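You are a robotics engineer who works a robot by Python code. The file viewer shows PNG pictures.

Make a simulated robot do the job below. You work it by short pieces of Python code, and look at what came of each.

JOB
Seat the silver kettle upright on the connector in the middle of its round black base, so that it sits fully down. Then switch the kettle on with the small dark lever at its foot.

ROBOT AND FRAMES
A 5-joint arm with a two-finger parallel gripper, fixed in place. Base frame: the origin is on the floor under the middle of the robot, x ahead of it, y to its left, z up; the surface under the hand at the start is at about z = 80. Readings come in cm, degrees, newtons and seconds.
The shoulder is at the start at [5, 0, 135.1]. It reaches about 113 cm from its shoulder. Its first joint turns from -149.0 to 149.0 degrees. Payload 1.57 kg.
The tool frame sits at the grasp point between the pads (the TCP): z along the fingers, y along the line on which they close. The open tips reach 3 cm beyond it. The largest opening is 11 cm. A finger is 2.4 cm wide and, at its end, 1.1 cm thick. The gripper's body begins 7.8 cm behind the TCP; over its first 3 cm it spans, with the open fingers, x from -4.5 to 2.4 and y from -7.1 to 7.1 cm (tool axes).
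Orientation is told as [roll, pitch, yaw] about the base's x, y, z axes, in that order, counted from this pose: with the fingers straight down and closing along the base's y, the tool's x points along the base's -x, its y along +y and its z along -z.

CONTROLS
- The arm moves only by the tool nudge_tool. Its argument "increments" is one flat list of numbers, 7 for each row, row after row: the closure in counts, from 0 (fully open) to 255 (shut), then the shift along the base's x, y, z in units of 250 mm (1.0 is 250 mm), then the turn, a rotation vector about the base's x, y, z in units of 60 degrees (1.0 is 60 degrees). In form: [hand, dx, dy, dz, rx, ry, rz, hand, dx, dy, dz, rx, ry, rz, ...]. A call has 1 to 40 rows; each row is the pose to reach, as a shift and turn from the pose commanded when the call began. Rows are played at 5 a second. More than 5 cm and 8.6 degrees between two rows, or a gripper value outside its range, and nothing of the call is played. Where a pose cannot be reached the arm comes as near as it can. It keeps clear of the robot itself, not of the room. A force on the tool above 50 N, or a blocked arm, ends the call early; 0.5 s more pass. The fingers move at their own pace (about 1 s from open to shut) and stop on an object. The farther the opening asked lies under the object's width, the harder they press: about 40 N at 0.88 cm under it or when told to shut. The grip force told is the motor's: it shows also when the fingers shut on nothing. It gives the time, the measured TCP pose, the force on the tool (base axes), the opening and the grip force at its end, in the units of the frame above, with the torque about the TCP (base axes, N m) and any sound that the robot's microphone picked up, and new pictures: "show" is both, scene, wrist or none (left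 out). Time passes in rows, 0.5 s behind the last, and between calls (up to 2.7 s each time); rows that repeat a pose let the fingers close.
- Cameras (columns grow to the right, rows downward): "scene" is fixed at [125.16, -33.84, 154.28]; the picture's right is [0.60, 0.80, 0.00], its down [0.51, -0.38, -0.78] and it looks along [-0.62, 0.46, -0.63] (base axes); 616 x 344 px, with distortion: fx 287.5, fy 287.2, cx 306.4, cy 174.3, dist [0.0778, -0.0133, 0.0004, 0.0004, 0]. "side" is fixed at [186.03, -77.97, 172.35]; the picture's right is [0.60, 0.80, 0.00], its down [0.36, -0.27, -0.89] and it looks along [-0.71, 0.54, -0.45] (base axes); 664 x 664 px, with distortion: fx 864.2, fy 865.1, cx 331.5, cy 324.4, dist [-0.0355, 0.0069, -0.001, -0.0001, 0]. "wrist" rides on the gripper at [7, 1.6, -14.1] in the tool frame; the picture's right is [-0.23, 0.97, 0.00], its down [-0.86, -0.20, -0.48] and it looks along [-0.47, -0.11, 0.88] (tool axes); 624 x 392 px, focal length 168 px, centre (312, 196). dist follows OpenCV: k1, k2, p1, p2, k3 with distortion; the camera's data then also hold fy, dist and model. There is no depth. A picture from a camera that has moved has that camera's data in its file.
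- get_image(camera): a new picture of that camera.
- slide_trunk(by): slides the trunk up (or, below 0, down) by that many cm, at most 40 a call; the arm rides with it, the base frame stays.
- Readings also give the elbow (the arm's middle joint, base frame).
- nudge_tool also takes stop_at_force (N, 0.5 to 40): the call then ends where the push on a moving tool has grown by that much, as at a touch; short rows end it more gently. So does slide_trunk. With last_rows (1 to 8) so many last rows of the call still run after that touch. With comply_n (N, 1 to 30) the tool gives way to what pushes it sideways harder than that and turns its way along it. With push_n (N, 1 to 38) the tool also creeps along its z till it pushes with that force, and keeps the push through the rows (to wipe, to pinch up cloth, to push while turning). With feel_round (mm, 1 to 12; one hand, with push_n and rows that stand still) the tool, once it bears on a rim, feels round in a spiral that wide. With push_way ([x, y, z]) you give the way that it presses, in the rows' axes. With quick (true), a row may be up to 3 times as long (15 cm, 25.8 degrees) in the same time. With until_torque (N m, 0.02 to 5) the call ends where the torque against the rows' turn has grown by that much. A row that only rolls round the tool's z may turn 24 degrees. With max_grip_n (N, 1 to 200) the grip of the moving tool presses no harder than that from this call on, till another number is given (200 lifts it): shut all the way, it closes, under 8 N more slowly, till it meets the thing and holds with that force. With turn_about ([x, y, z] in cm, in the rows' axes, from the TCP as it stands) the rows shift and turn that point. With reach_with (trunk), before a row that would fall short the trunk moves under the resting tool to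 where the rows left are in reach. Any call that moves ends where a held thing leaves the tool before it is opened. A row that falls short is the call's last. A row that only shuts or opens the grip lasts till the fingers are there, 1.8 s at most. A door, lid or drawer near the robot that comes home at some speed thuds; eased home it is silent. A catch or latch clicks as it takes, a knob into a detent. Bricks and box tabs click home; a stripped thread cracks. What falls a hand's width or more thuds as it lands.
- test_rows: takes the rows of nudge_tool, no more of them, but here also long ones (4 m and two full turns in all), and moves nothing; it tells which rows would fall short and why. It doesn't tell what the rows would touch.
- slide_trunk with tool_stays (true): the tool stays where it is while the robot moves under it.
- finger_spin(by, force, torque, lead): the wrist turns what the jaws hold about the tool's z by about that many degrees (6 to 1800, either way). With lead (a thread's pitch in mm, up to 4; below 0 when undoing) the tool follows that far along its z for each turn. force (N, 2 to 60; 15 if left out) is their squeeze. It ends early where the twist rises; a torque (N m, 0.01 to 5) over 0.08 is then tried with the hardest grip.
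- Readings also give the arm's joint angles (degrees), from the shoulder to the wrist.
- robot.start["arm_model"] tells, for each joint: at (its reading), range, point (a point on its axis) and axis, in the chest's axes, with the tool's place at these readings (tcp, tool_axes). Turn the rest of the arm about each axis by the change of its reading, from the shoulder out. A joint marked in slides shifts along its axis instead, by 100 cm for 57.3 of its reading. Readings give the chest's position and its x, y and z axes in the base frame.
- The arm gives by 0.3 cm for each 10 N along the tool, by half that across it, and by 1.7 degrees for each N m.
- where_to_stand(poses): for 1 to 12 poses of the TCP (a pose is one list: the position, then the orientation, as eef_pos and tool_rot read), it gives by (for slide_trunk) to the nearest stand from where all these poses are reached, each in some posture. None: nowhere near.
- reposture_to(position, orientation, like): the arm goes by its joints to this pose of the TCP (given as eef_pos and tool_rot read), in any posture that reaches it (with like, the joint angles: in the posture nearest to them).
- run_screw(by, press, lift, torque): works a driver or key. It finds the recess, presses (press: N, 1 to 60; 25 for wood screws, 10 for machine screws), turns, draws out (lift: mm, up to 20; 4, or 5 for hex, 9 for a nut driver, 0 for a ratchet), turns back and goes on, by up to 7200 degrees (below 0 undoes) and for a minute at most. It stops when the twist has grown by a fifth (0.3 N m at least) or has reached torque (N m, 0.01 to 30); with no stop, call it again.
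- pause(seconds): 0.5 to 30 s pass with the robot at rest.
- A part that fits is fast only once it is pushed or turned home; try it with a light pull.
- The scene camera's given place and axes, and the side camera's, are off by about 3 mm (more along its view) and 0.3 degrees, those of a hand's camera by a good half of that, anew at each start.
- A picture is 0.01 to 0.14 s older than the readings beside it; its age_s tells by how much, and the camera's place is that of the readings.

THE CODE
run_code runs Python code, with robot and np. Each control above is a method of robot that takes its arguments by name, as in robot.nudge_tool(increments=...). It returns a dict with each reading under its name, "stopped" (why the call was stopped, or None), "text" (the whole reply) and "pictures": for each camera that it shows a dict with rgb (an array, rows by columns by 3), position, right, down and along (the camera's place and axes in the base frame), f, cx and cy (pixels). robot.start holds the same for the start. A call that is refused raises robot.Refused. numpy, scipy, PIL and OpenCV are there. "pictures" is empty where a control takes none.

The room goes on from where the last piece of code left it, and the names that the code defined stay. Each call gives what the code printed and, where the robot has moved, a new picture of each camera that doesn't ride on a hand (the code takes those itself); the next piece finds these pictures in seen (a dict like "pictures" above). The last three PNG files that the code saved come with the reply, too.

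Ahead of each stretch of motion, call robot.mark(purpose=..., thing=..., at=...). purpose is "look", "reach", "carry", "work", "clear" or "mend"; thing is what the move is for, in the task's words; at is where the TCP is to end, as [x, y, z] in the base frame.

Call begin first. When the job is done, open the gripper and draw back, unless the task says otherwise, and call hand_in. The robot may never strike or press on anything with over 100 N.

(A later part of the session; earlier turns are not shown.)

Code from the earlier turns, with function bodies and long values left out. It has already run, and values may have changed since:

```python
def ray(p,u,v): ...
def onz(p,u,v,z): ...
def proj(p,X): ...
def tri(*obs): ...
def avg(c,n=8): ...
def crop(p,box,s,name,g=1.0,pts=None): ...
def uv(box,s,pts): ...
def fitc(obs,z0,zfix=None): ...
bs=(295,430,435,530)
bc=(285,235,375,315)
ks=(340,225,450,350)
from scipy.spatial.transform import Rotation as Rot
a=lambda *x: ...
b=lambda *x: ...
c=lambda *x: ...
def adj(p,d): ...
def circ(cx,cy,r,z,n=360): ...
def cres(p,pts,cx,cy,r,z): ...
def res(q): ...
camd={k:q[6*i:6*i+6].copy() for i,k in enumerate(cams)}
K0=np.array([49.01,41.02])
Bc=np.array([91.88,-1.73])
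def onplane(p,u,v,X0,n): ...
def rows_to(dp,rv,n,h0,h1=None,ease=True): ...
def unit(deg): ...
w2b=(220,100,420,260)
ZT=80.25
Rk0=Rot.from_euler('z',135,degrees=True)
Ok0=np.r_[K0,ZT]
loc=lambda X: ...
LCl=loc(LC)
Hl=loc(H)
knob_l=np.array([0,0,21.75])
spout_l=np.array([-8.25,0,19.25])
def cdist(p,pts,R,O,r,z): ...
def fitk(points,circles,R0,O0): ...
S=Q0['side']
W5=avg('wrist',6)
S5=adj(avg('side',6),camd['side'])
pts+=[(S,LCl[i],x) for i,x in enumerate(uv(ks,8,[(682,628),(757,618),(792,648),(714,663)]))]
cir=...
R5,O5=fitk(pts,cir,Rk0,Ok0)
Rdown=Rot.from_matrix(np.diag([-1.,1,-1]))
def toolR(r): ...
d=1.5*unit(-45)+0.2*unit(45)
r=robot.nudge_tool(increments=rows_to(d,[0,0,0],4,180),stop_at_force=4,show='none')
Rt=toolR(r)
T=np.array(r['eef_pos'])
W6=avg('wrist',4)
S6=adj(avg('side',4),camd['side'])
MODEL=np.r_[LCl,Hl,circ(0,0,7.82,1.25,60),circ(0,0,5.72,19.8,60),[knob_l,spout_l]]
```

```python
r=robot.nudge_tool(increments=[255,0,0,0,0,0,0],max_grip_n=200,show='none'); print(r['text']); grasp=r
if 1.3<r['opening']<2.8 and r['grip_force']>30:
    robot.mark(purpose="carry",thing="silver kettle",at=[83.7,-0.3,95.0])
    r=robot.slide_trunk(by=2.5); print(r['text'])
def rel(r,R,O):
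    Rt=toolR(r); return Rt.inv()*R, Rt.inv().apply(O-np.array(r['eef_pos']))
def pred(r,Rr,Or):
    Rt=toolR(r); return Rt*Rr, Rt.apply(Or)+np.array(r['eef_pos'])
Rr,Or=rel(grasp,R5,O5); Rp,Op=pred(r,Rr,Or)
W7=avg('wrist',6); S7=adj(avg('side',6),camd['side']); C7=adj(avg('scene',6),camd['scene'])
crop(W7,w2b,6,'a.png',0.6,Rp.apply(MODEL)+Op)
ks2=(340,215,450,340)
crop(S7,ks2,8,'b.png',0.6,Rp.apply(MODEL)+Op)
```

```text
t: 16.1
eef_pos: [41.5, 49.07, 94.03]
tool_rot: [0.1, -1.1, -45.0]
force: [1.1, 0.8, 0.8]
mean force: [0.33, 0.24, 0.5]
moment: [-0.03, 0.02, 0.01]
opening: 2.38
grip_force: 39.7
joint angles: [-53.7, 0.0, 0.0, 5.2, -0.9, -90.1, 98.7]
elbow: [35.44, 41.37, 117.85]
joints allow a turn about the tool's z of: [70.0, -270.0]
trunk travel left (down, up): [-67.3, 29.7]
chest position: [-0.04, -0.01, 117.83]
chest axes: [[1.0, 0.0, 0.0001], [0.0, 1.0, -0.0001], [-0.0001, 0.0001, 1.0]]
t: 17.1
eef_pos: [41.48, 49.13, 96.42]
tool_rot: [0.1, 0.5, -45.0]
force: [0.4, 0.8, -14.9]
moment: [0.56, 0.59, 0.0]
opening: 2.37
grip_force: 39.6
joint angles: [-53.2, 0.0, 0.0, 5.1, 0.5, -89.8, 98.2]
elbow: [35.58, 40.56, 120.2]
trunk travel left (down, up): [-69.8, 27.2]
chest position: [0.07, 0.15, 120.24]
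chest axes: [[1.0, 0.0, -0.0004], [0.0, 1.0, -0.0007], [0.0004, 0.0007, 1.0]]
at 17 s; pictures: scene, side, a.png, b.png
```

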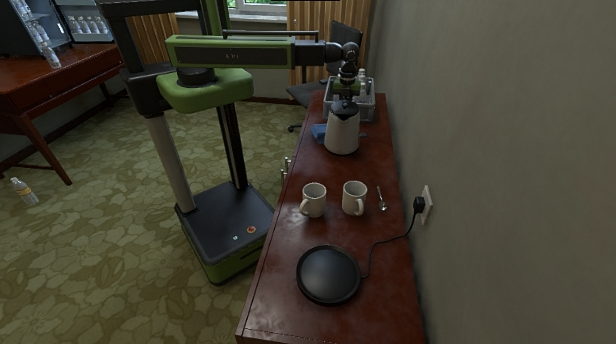

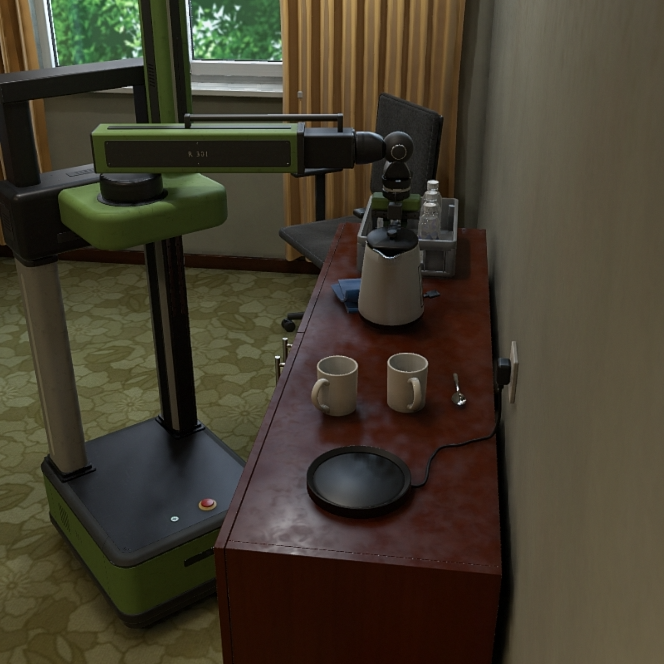

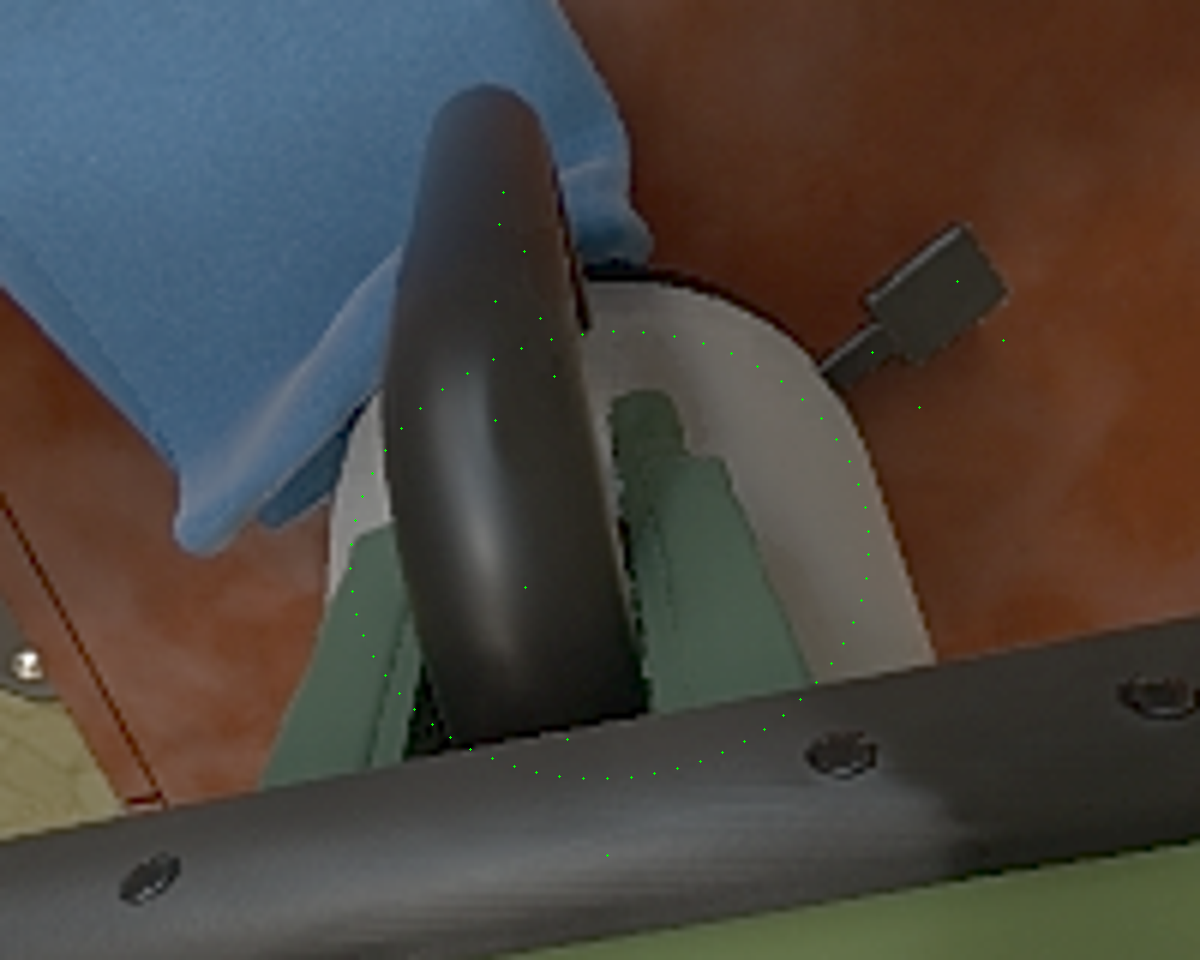

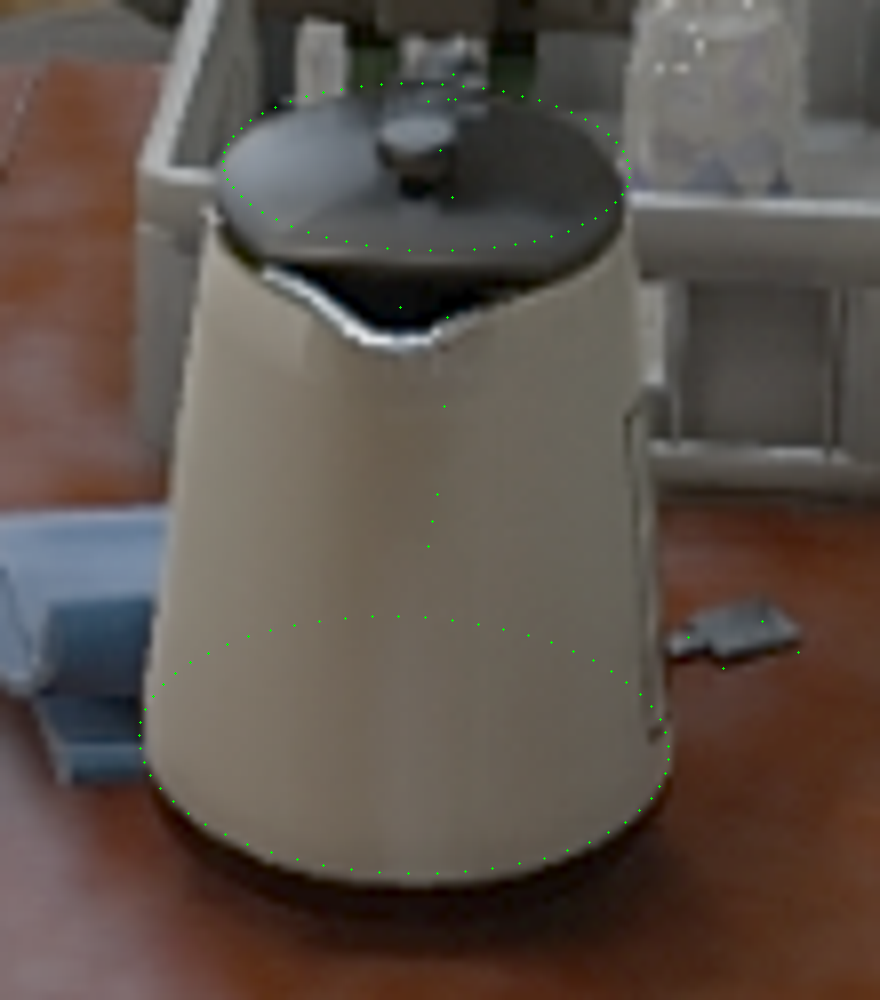

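```python
pts=[(S,knob_l,uv(ks2,8,[(418,131)])[0]),(S,spout_l,uv(ks2,8,[(398,345)])[0])]
pts+=[(W7,LCl[i],x) for i,x in enumerate(uv(w2b,6,[(866,301),(963,227),(1010,289),(914,361)]))]
pts+=[(S,LCl[i],x) for i,x in enumerate(uv(ks2,8,[(692,612),(766,598),(802,632),(724,652)]))]
cir=[(S,uv(ks2,8,[(146,770),(200,832),(290,873),(410,887),(520,874),(600,840),(660,785)]),7.82,1.25),(W7,uv(w2b,6,[(600,281),(680,288),(750,314),(805,355)]),7.82,1.25)]
R7,O7=fitk(pts,cir,Rp,Op)
Rt=toolR(r); T=np.array(r['eef_pos'])
for n,x in [('tcp',[0,0,0]),('tip inner',[-1.2,0,3]),('pad at handle',[0,0,-4.7]),('body front',[-4.5,0,-7.8]),('body back',[2.4,0,-7.8])]:
    print(n,R7.inv().apply(T+Rt.apply(x)-O7).round(2))
CL0=np.array([[24.1,44.3,81],[23.98,47.18,82.06],[33.9,59,81],[43.7,51,81],[42,43.5,81],[36.9,36.1,81]])
crop(W7,(150,0,450,240),4,'a.png',0.6,CL0)
crop(S7,(320,260,390,330),12,'b.png',0.6,CL0)
crop(C7,(300,105,350,160),16,'c.png',0.6,CL0)
```

```text
O [45.74 44.77 82.04] yaw,pitch,roll [135.2  -7.7  -0.5] rms 0.42 lowest 81.01
tcp [ 7.98 -0.2  13.43]
tip inner [ 6.41 -0.18 10.6 ]
pad at handle [ 8.57 -0.23 18.09]
body front [ 4.5  -0.23 21.73]
body back [11.34 -0.25 20.86]
at 17 s; pictures: a.png, b.png, c.png
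```

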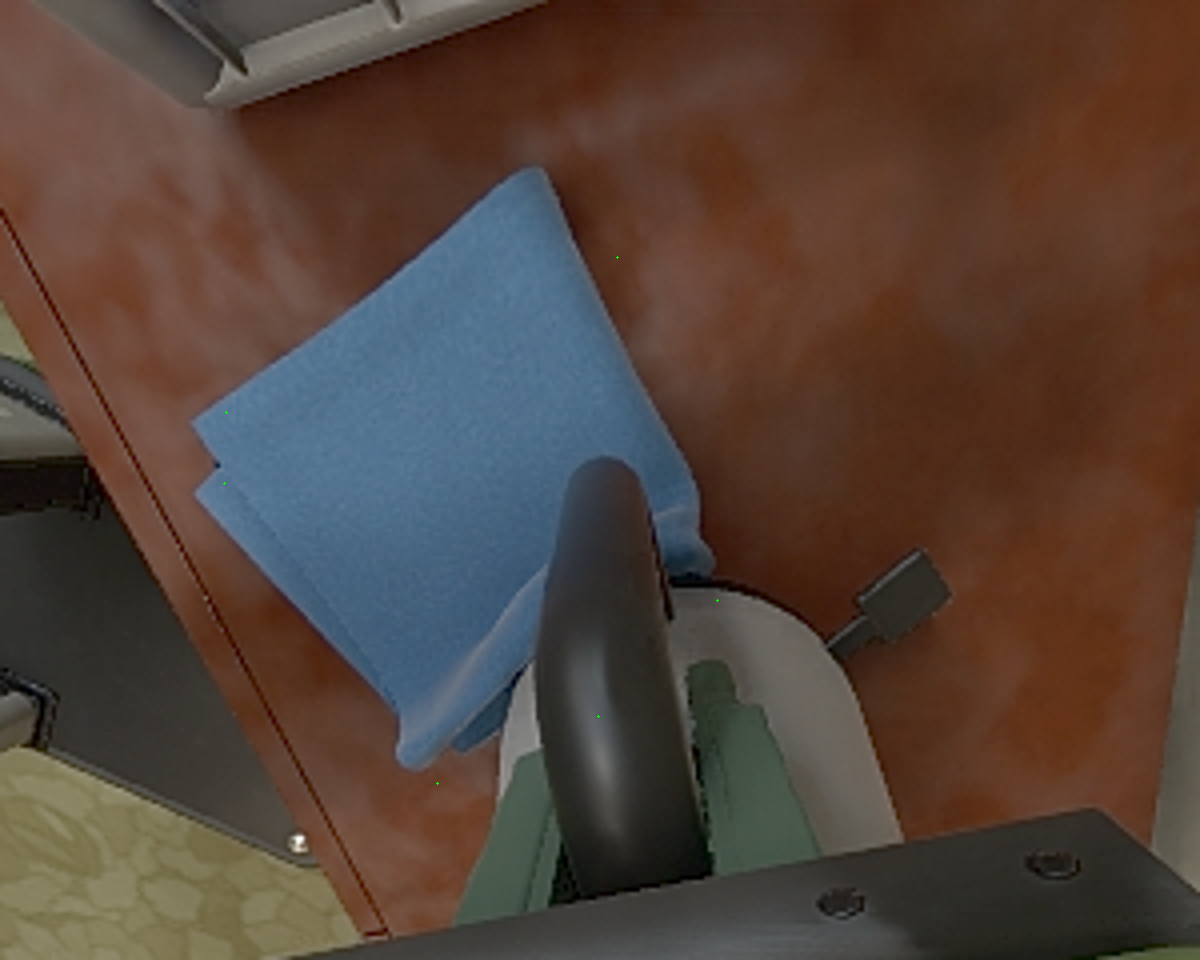

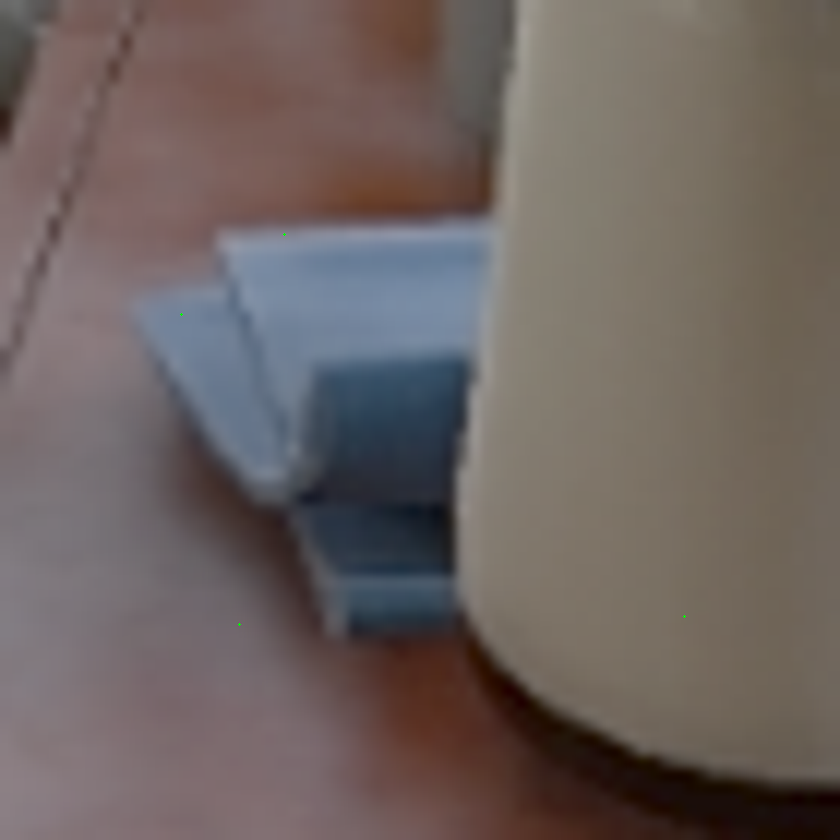

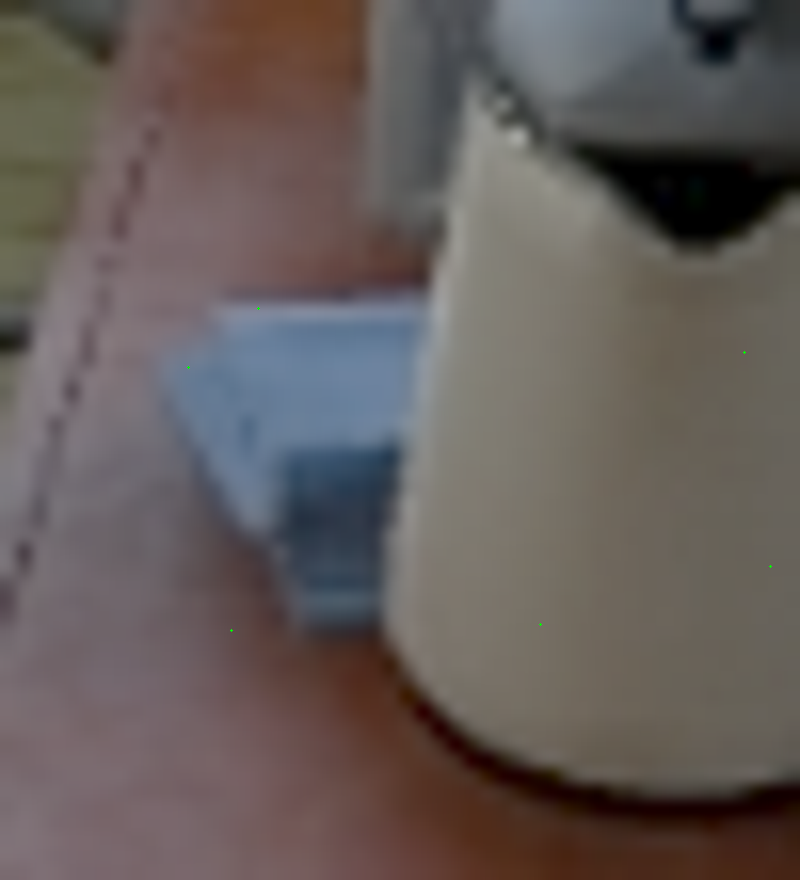

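```python
Rcmd=Rot.from_euler('xyz',[0.15,-1.05,-45],degrees=True)*Rdown
def level_rows(dw,dR,n,h0,h1=None,Rc=None):
    """rows that keep the wrist centre's height: dw = level shift of the wrist centre, dR = turn in base axes"""
    Rc=Rcmd if Rc is None else Rc; h1=h0 if h1 is None else h1
    a=23.8*Rc.apply([0,0,1]); rv=dR.as_rotvec(degrees=True); out=[]
    for i in range(1,n+1):
        s=i/n; s=3*s*s-2*s**3
        dp=np.array([dw[0],dw[1],0])*s+Rot.from_rotvec(rv*s,degrees=True).apply(a)-a
        out+=[h0+(h1-h0)*s]+list(dp/25)+list(rv*s/60)
    return [float(x) for x in out]
dR=Rot.from_rotvec(0.4*unit(225),degrees=True)*Rot.from_euler('z',135.2,degrees=True)*R7.inv()
print(dR.as_rotvec(degrees=True))
rows=level_rows([0,0],dR,7,255); print(np.array(rows[-7:])*[1,25,25,25,60,60,60])
t=robot.test_rows(increments=rows)['text']; print(t)
Rr,Or=rel(r,R7,O7)
if 'every row' in t:
    r=robot.nudge_tool(increments=rows,show='none'); print(r['text']); Rcmd=dR*Rcmd
    Rp,Op=pred(r,Rr,Or); print(Op.round(2),Rp.as_euler('ZYX',degrees=True).round(1))
    W8=avg('wrist',6); S8=adj(avg('side',6),camd['side'])
    crop(W8,(150,0,450,240),4,'a.png',0.6,np.r_[CL0,Rp.apply(MODEL)+Op])
    crop(S8,(325,205,455,345),7,'b.png',0.6,np.r_[CL0,Rp.apply(MODEL)+Op])
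```

```text
[-6.06046242 -5.44878049  0.02231114]
[ 2.55000000e+02  2.25302252e+00 -2.50471269e+00  3.01584537e-01
 -6.06046242e+00 -5.44878049e+00  2.23111351e-02]
every row is in reach
t: 19.3
eef_pos: [43.72, 46.56, 96.88]
tool_rot: [-0.1, -8.9, -45.1]
force: [0.1, 0.3, -13.8]
moment: [0.62, 0.62, 0.04]
opening: 2.4
grip_force: 40.1
joint angles: [-53.7, 0.0, 0.0, 5.1, -8.8, -91.4, 98.7]
elbow: [35.02, 40.92, 120.68]
joints allow a turn about the tool's z of: [70.0, -270.0]
trunk travel left (down, up): [-69.8, 27.2]
chest position: [0.18, 0.07, 120.5]
chest axes: [[1.0, 0.0, -0.0004], [0.0, 1.0, -0.0006], [0.0004, 0.0006, 1.0]]
[49.54 40.55 83.69] [135.1   1.7  -0.2]
at 19 s; pictures: scene, side, a.png, b.png
```

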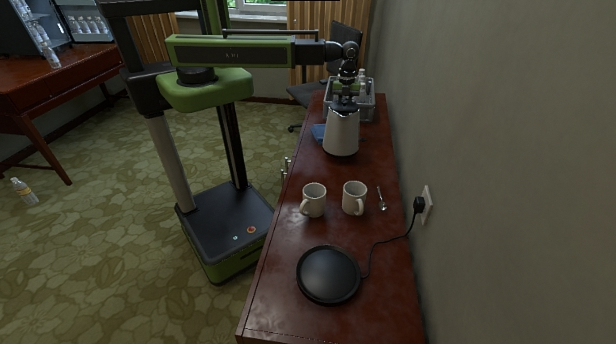

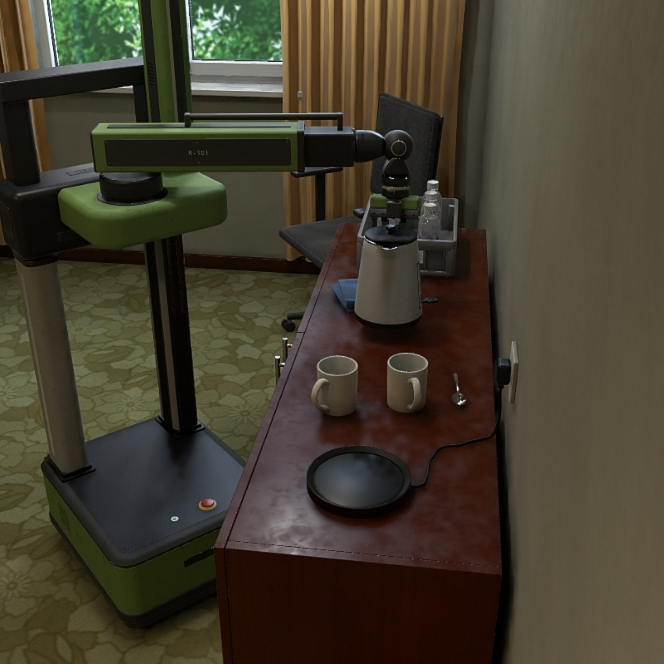

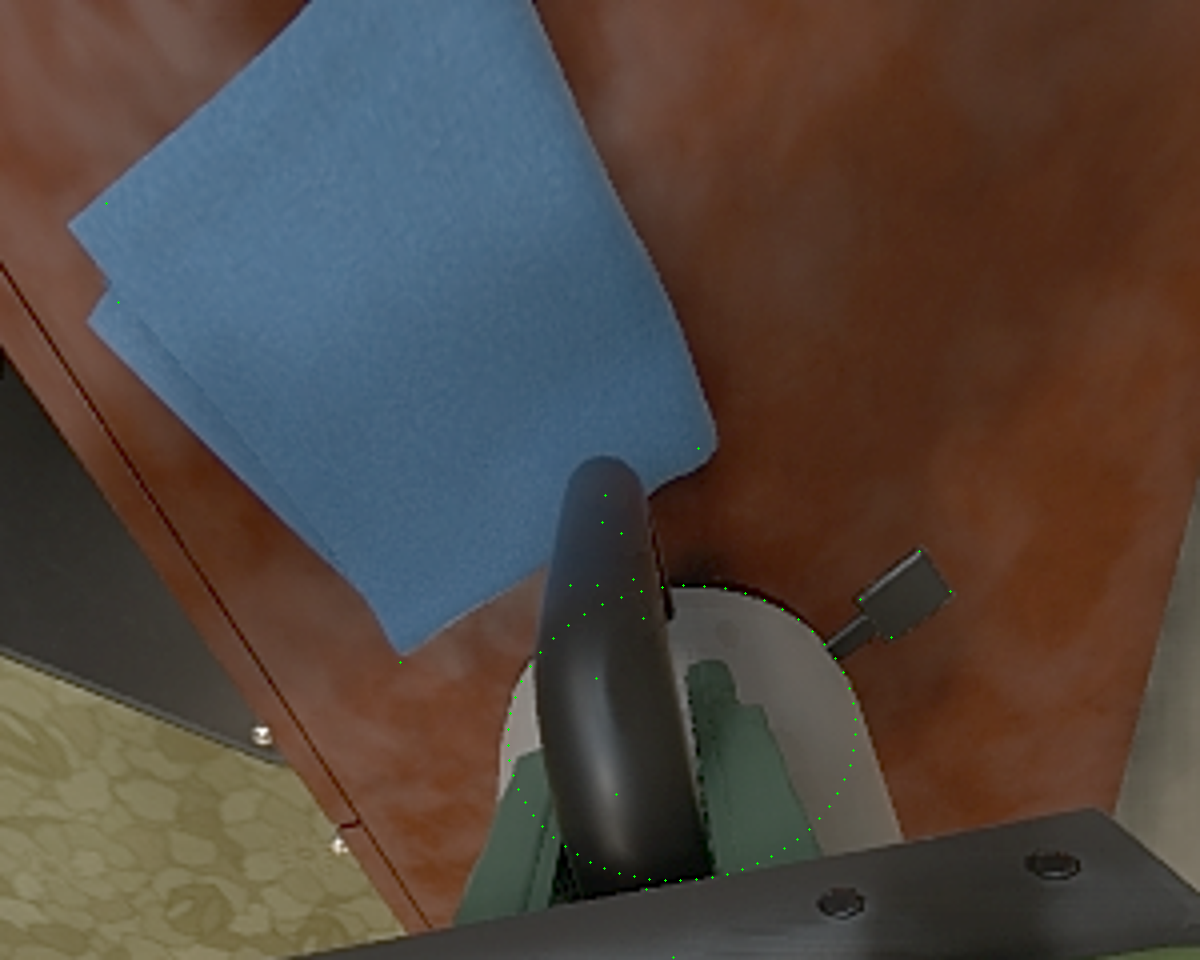

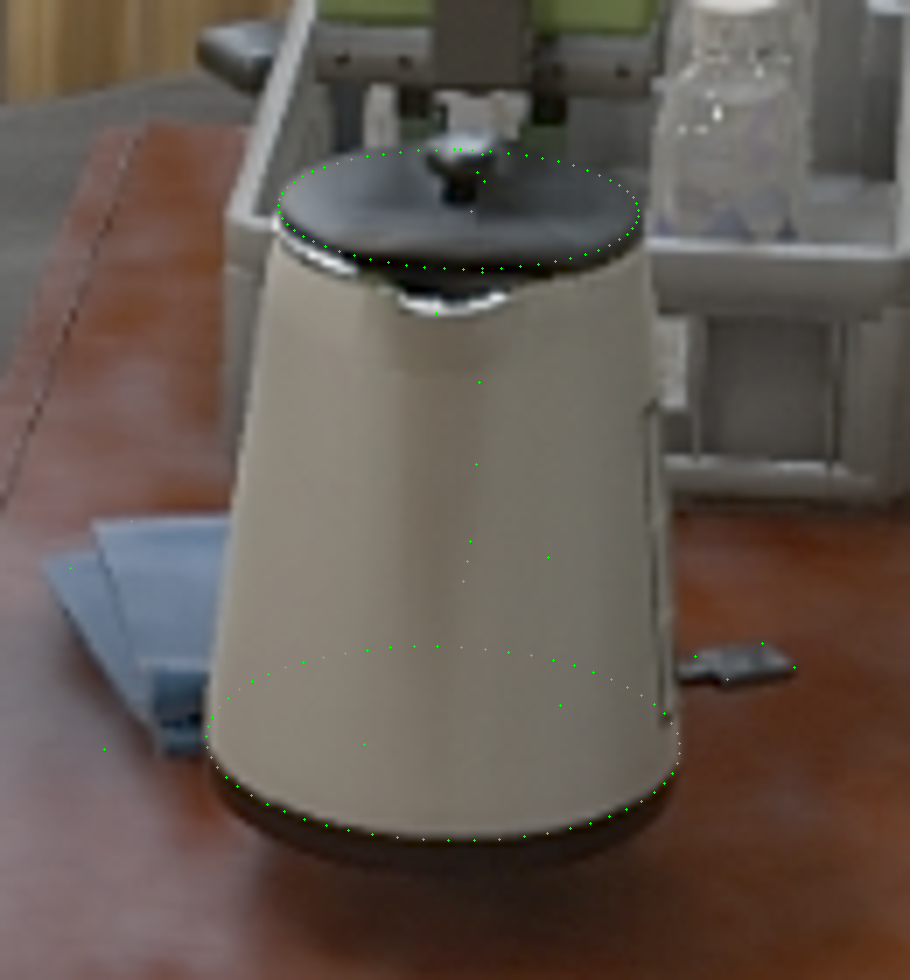

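```python
Rtg=Rot.from_euler('z',170,degrees=True)
Rtool_t=Rtg*Rr.inv(); Tt=np.r_[Bc,81.5]-Rtool_t.apply(Or); print(Tt)
robot.mark(purpose="carry",thing="silver kettle",at=list(Tt.round(1)))
r=robot.slide_trunk(by=10.0); print(r['text'])
def wristc(r): return np.array(r['eef_pos'])-23.8*toolR(r).apply([0,0,1])
Rp,Op=pred(r,Rr,Or); print(Op.round(2),Rp.as_euler('ZYX',degrees=True).round(1))
W9=avg('wrist',2)
dR=Rtool_t*toolR(r).inv(); dw=(Tt-23.8*Rtool_t.apply([0,0,1]))-wristc(r)
rows=level_rows(dw,dR,24,255)
t=robot.test_rows(increments=rows)['text']; print(t)
ok=r['force'][2]<-11.5 and np.linalg.norm(r['moment'][:2])>0.75 and r['stopped'] is None
if ok and 'every row' in t:
    r=robot.nudge_tool(increments=rows,show='none'); print(r['text']); Rcmd=dR*Rcmd
Rp,Op=pred(r,Rr,Or); print(Op.round(2),Rp.as_euler('ZYX',degrees=True).round(1))
W10=avg('wrist',6); S10=adj(avg('side',6),camd['side']); C10=adj(avg('scene',6),camd['scene'])
BM=np.r_[circ(*Bc,8.94,82.14,60),circ(*Bc,7.85,81.52,60)]
crop(W10,w2b,6,'a.png',0.6,np.r_[BM,Rp.apply(MODEL)+Op])
sb=(280,290,440,530); cb=(280,160,380,315)
crop(S10,sb,5,'b.png',0.6,np.r_[BM,Rp.apply(MODEL)+Op])
crop(C10,cb,8,'c.png',0.6,np.r_[BM,Rp.apply(MODEL)+Op])
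```

```text
[84.05799427 -0.15007006 94.92802652]
t: 21.1
eef_pos: [43.76, 46.54, 106.94]
tool_rot: [-0.4, -9.2, -45.0]
force: [-0.6, 0.1, -13.5]
moment: [0.67, 0.64, -0.02]
opening: 2.4
grip_force: 40.0
joint angles: [-53.8, 0.0, 0.0, 5.2, -9.0, -91.7, 98.7]
elbow: [35.29, 41.04, 130.36]
trunk travel left (down, up): [-79.8, 17.2]
chest position: [0.08, 0.11, 130.45]
chest axes: [[1.0, 0.0, -0.0004], [0.0, 1.0, -0.0006], [0.0004, 0.0006, 1.0]]
[49.59 40.44 93.79] [1.351e+02 2.000e+00 1.000e-01]
every row is in reach
t: 26.6
eef_pos: [83.99, -0.08, 106.9]
tool_rot: [-0.7, -7.1, -10.1]
force: [-0.2, 0.6, -13.5]
moment: [0.16, 0.85, 0.03]
opening: 2.4
grip_force: 40.0
joint angles: [-0.4, 0.0, 0.0, 13.8, -2.0, -83.1, 10.7]
elbow: [70.96, 0.33, 130.67]
joints allow a turn about the tool's z of: [160.0, -180.0]
trunk travel left (down, up): [-79.8, 17.2]
chest position: [0.1, 0.01, 130.57]
chest axes: [[1.0, 0.0, -0.0012], [0.0, 1.0, 0.0], [0.0012, 0.0, 1.0]]
[91.77 -1.74 93.45] [ 1.7e+02 -1.0e-01  4.0e-01]
at 27 s; pictures: scene, side, a.png, b.png, c.png
```

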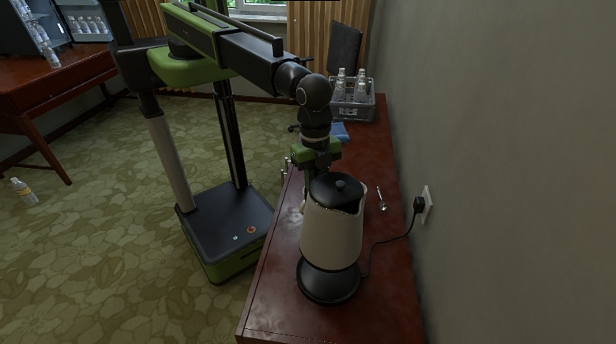

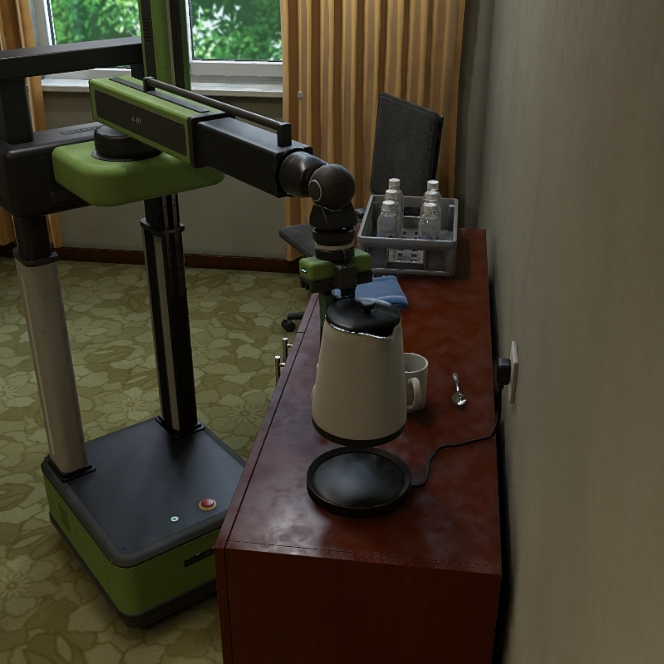

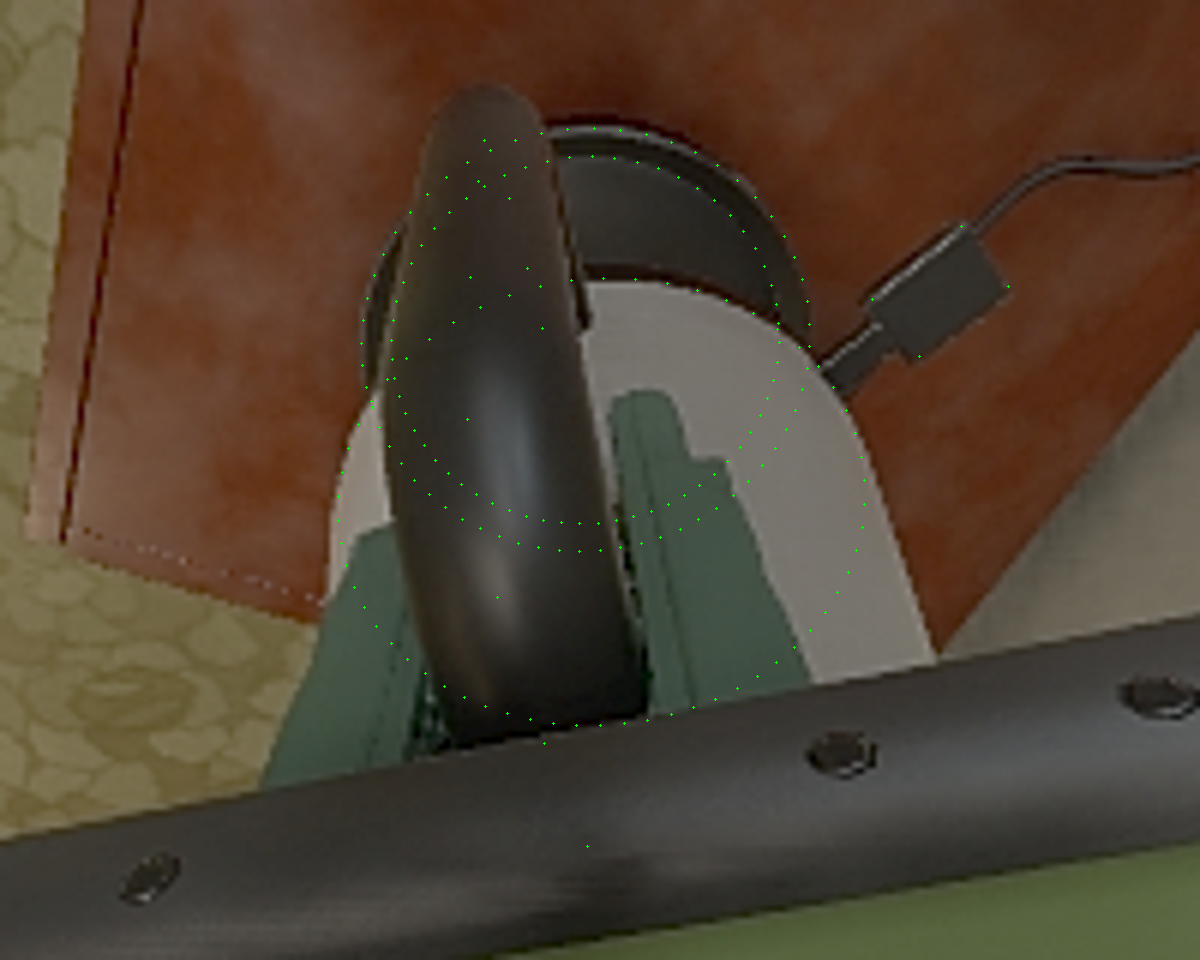

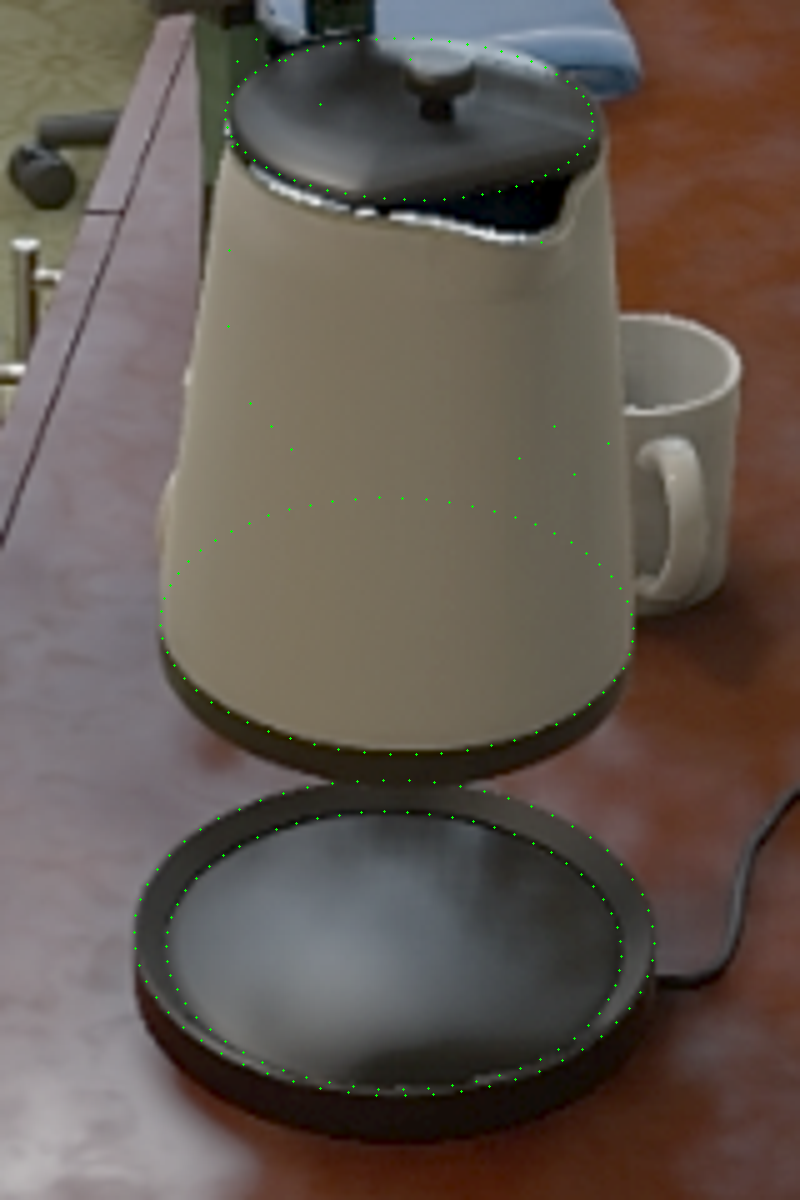

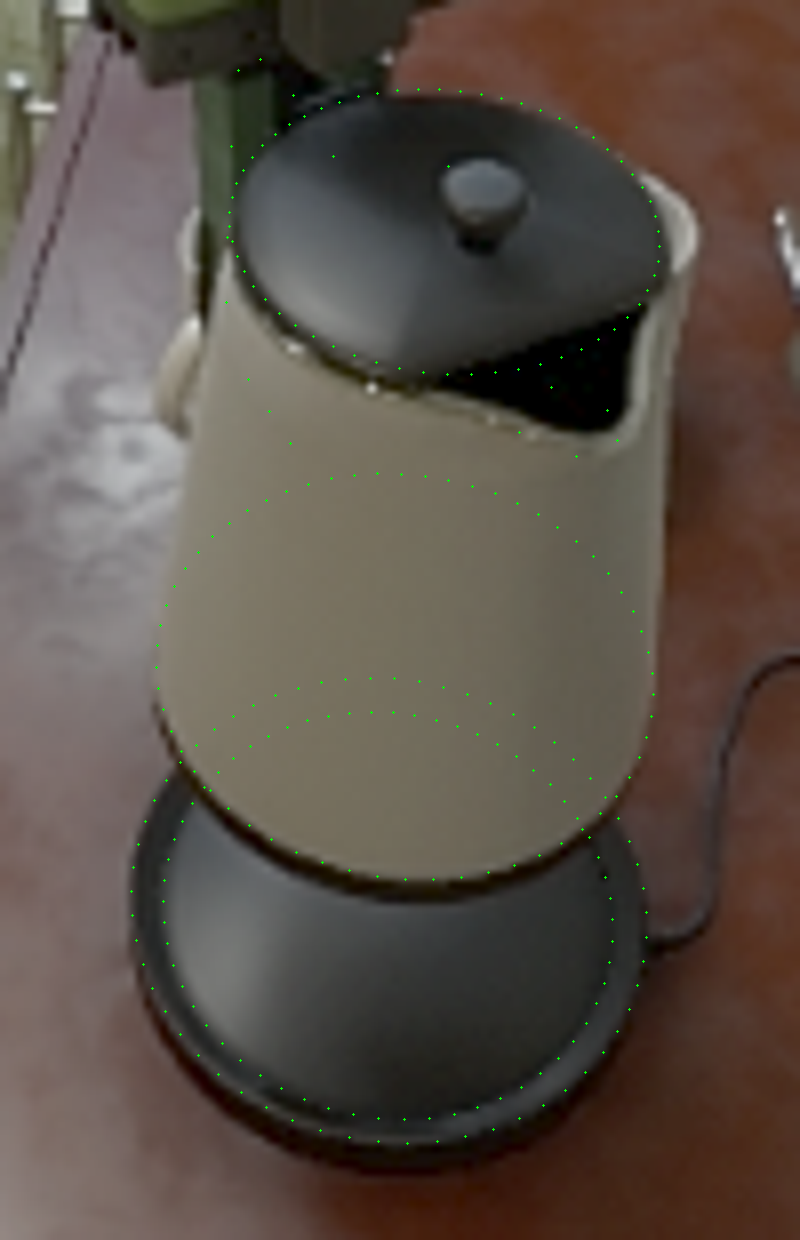

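```python
r=robot.slide_trunk(by=-10.3); print(r['text'])
Rp,Op=pred(r,Rr,Or); print(Op.round(2),Rp.as_euler('ZYX',degrees=True).round(1))
W11=avg('wrist',6); S11=adj(avg('side',6),camd['side']); C11=adj(avg('scene',6),camd['scene'])
crop(W11,(250,110,400,210),8,'a.png',0.5,np.r_[BM,Rp.apply(MODEL)+Op])
crop(S11,bs,8,'b.png',0.5,np.r_[BM,Rp.apply(MODEL)+Op])
crop(C11,bc,11,'c.png',0.5,np.r_[BM,Rp.apply(MODEL)+Op])
```

```text
t: 28.3
eef_pos: [83.96, -0.18, 96.55]
tool_rot: [-0.2, -7.1, -10.3]
force: [-0.3, -0.2, -13.8]
moment: [0.16, 0.89, 0.0]
opening: 2.4
grip_force: 39.8
joint angles: [-0.3, 0.0, 0.0, 13.7, -1.4, -83.0, 10.5]
elbow: [70.84, -0.01, 120.22]
trunk travel left (down, up): [-69.5, 27.5]
chest position: [0.16, -0.05, 120.27]
chest axes: [[1.0, 0.0, -0.0012], [0.0, 1.0, 0.0], [0.0012, 0.0, 1.0]]
[91.75 -1.74 83.1 ] [ 1.699e+02 -1.000e-01 -1.000e-01]
at 28 s; pictures: scene, side, a.png, b.png, c.png
```

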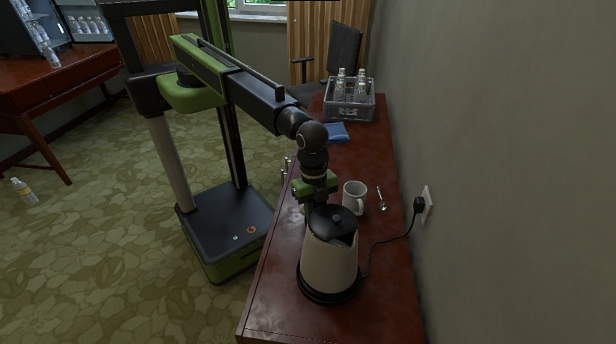

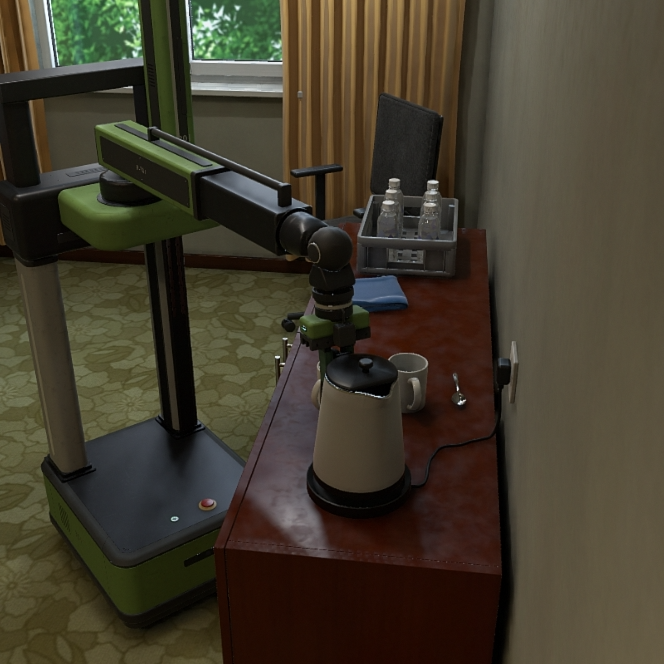

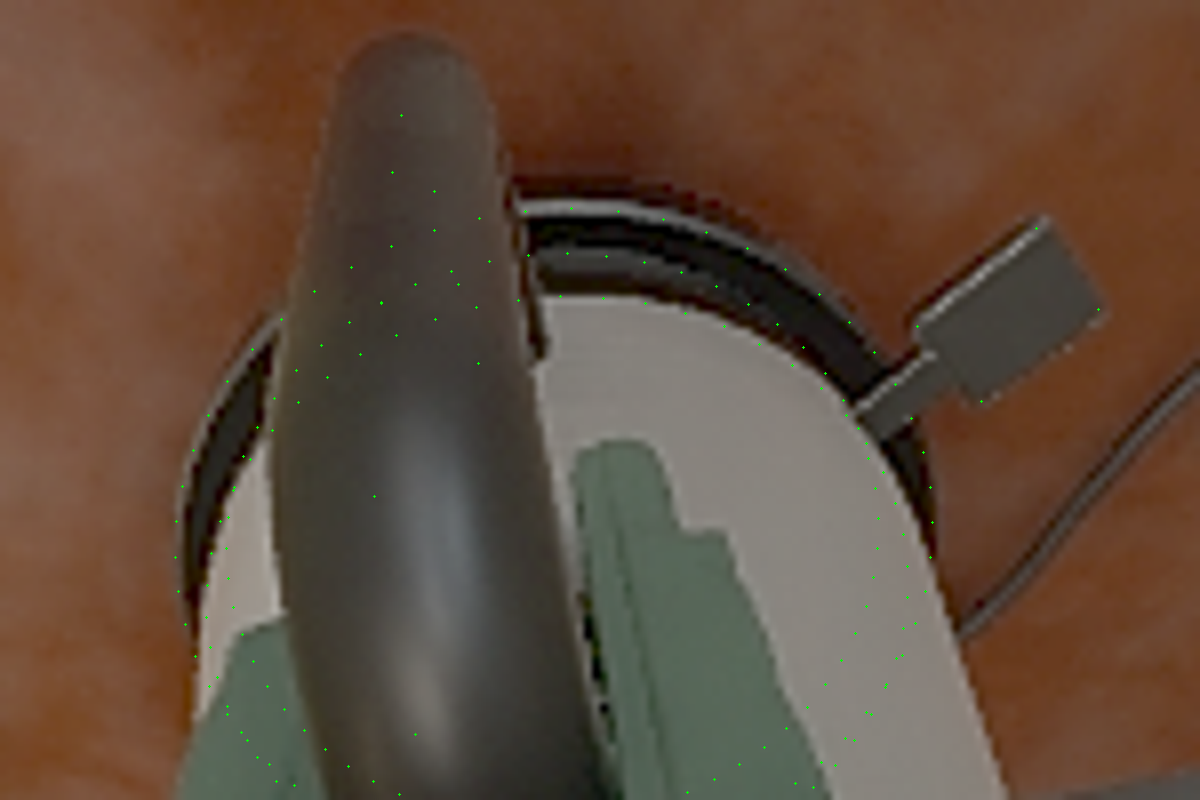

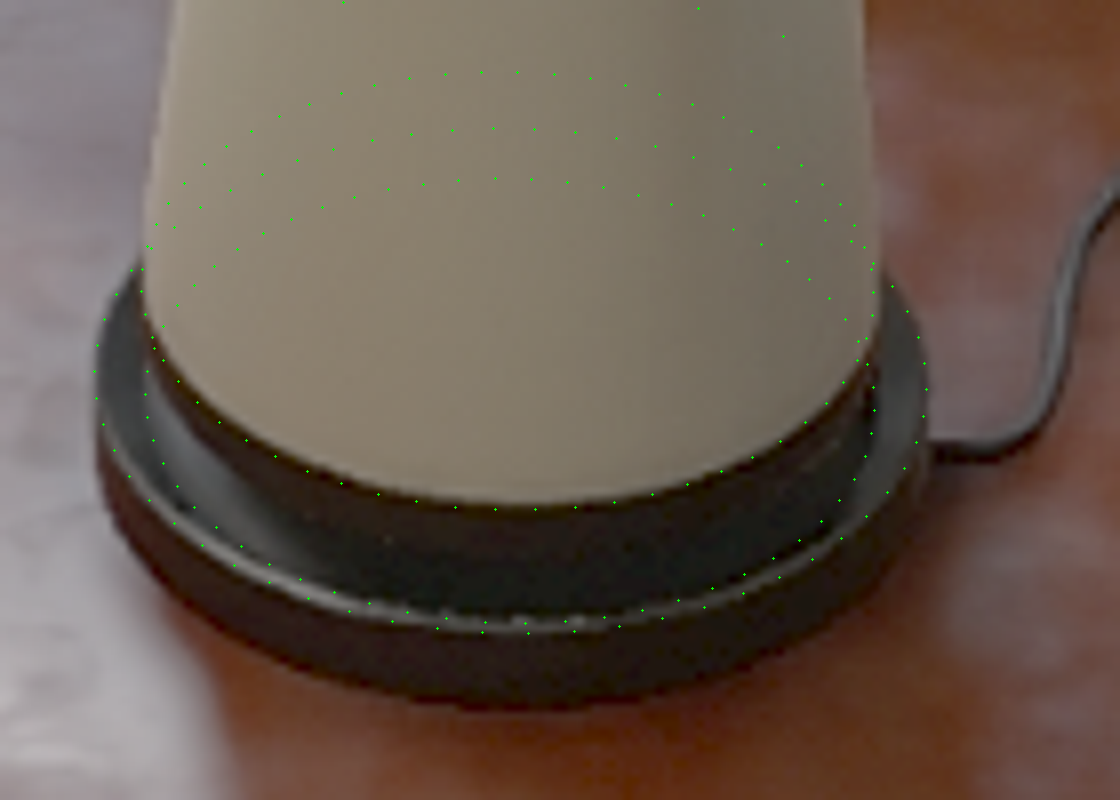

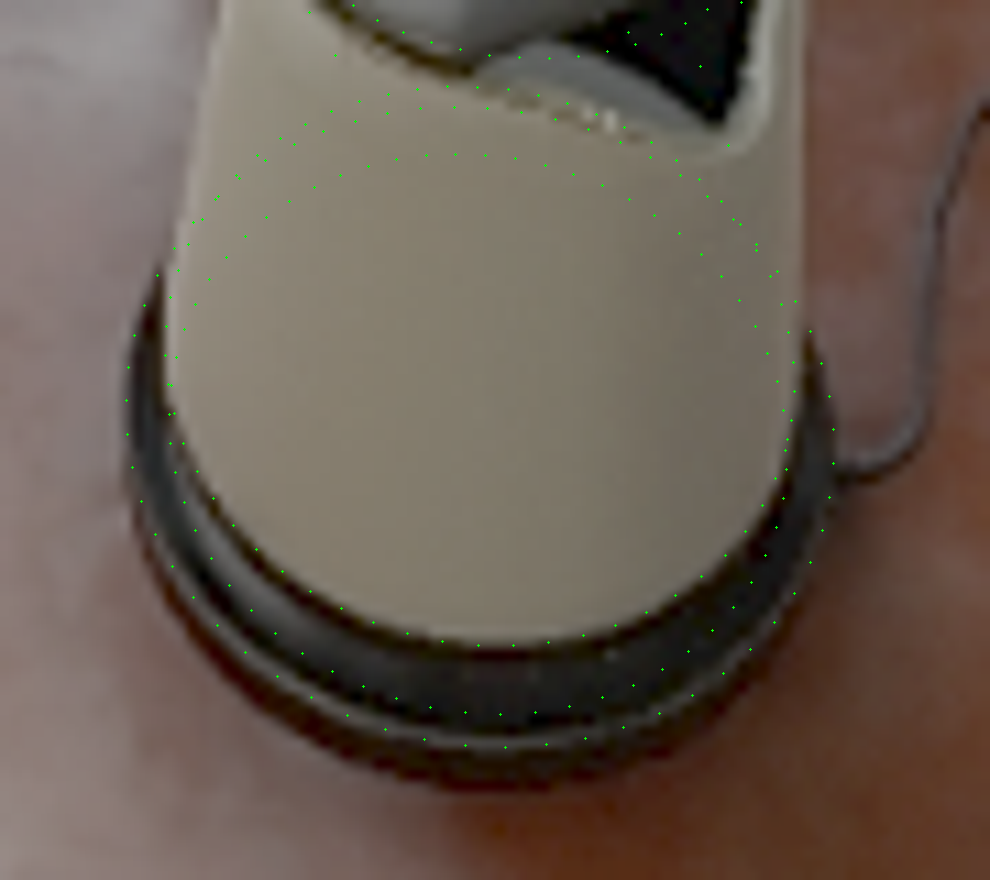

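```python
r=robot.slide_trunk(by=-2.6,stop_at_force=15); print(r['text'])
Rp,Op=pred(r,Rr,Or); print(Op.round(2),Rp.as_euler('ZYX',degrees=True).round(1))
W12=avg('wrist',6); S12=adj(avg('side',6),camd['side']); C12=adj(avg('scene',6),camd['scene'])
crop(W12,(250,110,400,210),8,'a.png',0.5,np.r_[BM,Rp.apply(MODEL)+Op])
crop(S12,bs,8,'b.png',0.5,np.r_[BM,Rp.apply(MODEL)+Op])
crop(C12,bc,11,'c.png',0.5,np.r_[BM,Rp.apply(MODEL)+Op])
```

```text
t: 30.2
eef_pos: [84.02, -0.26, 95.16]
tool_rot: [0.1, -8.2, -10.2]
force: [0.7, 0.4, -14.0]
moment: [0.13, 0.92, 0.01]
opening: 2.4
grip_force: 40.2
joint angles: [-0.2, 0.0, 0.0, 13.5, -1.4, -82.0, 10.5]
elbow: [70.6, 0.26, 119.09]
trunk travel left (down, up): [-68.1, 28.9]
chest position: [-0.02, -0.02, 118.87]
chest axes: [[1.0, 0.0, -0.001], [0.0, 1.0, 0.0001], [0.001, -0.0001, 1.0]]
stopped: the force on the tool changed by as much as was asked; the commanded pose is now the measured one
[92.08 -1.78 81.87] [170.    1.   -0.4]
at 30 s; pictures: scene, side, a.png, b.png, c.png
```

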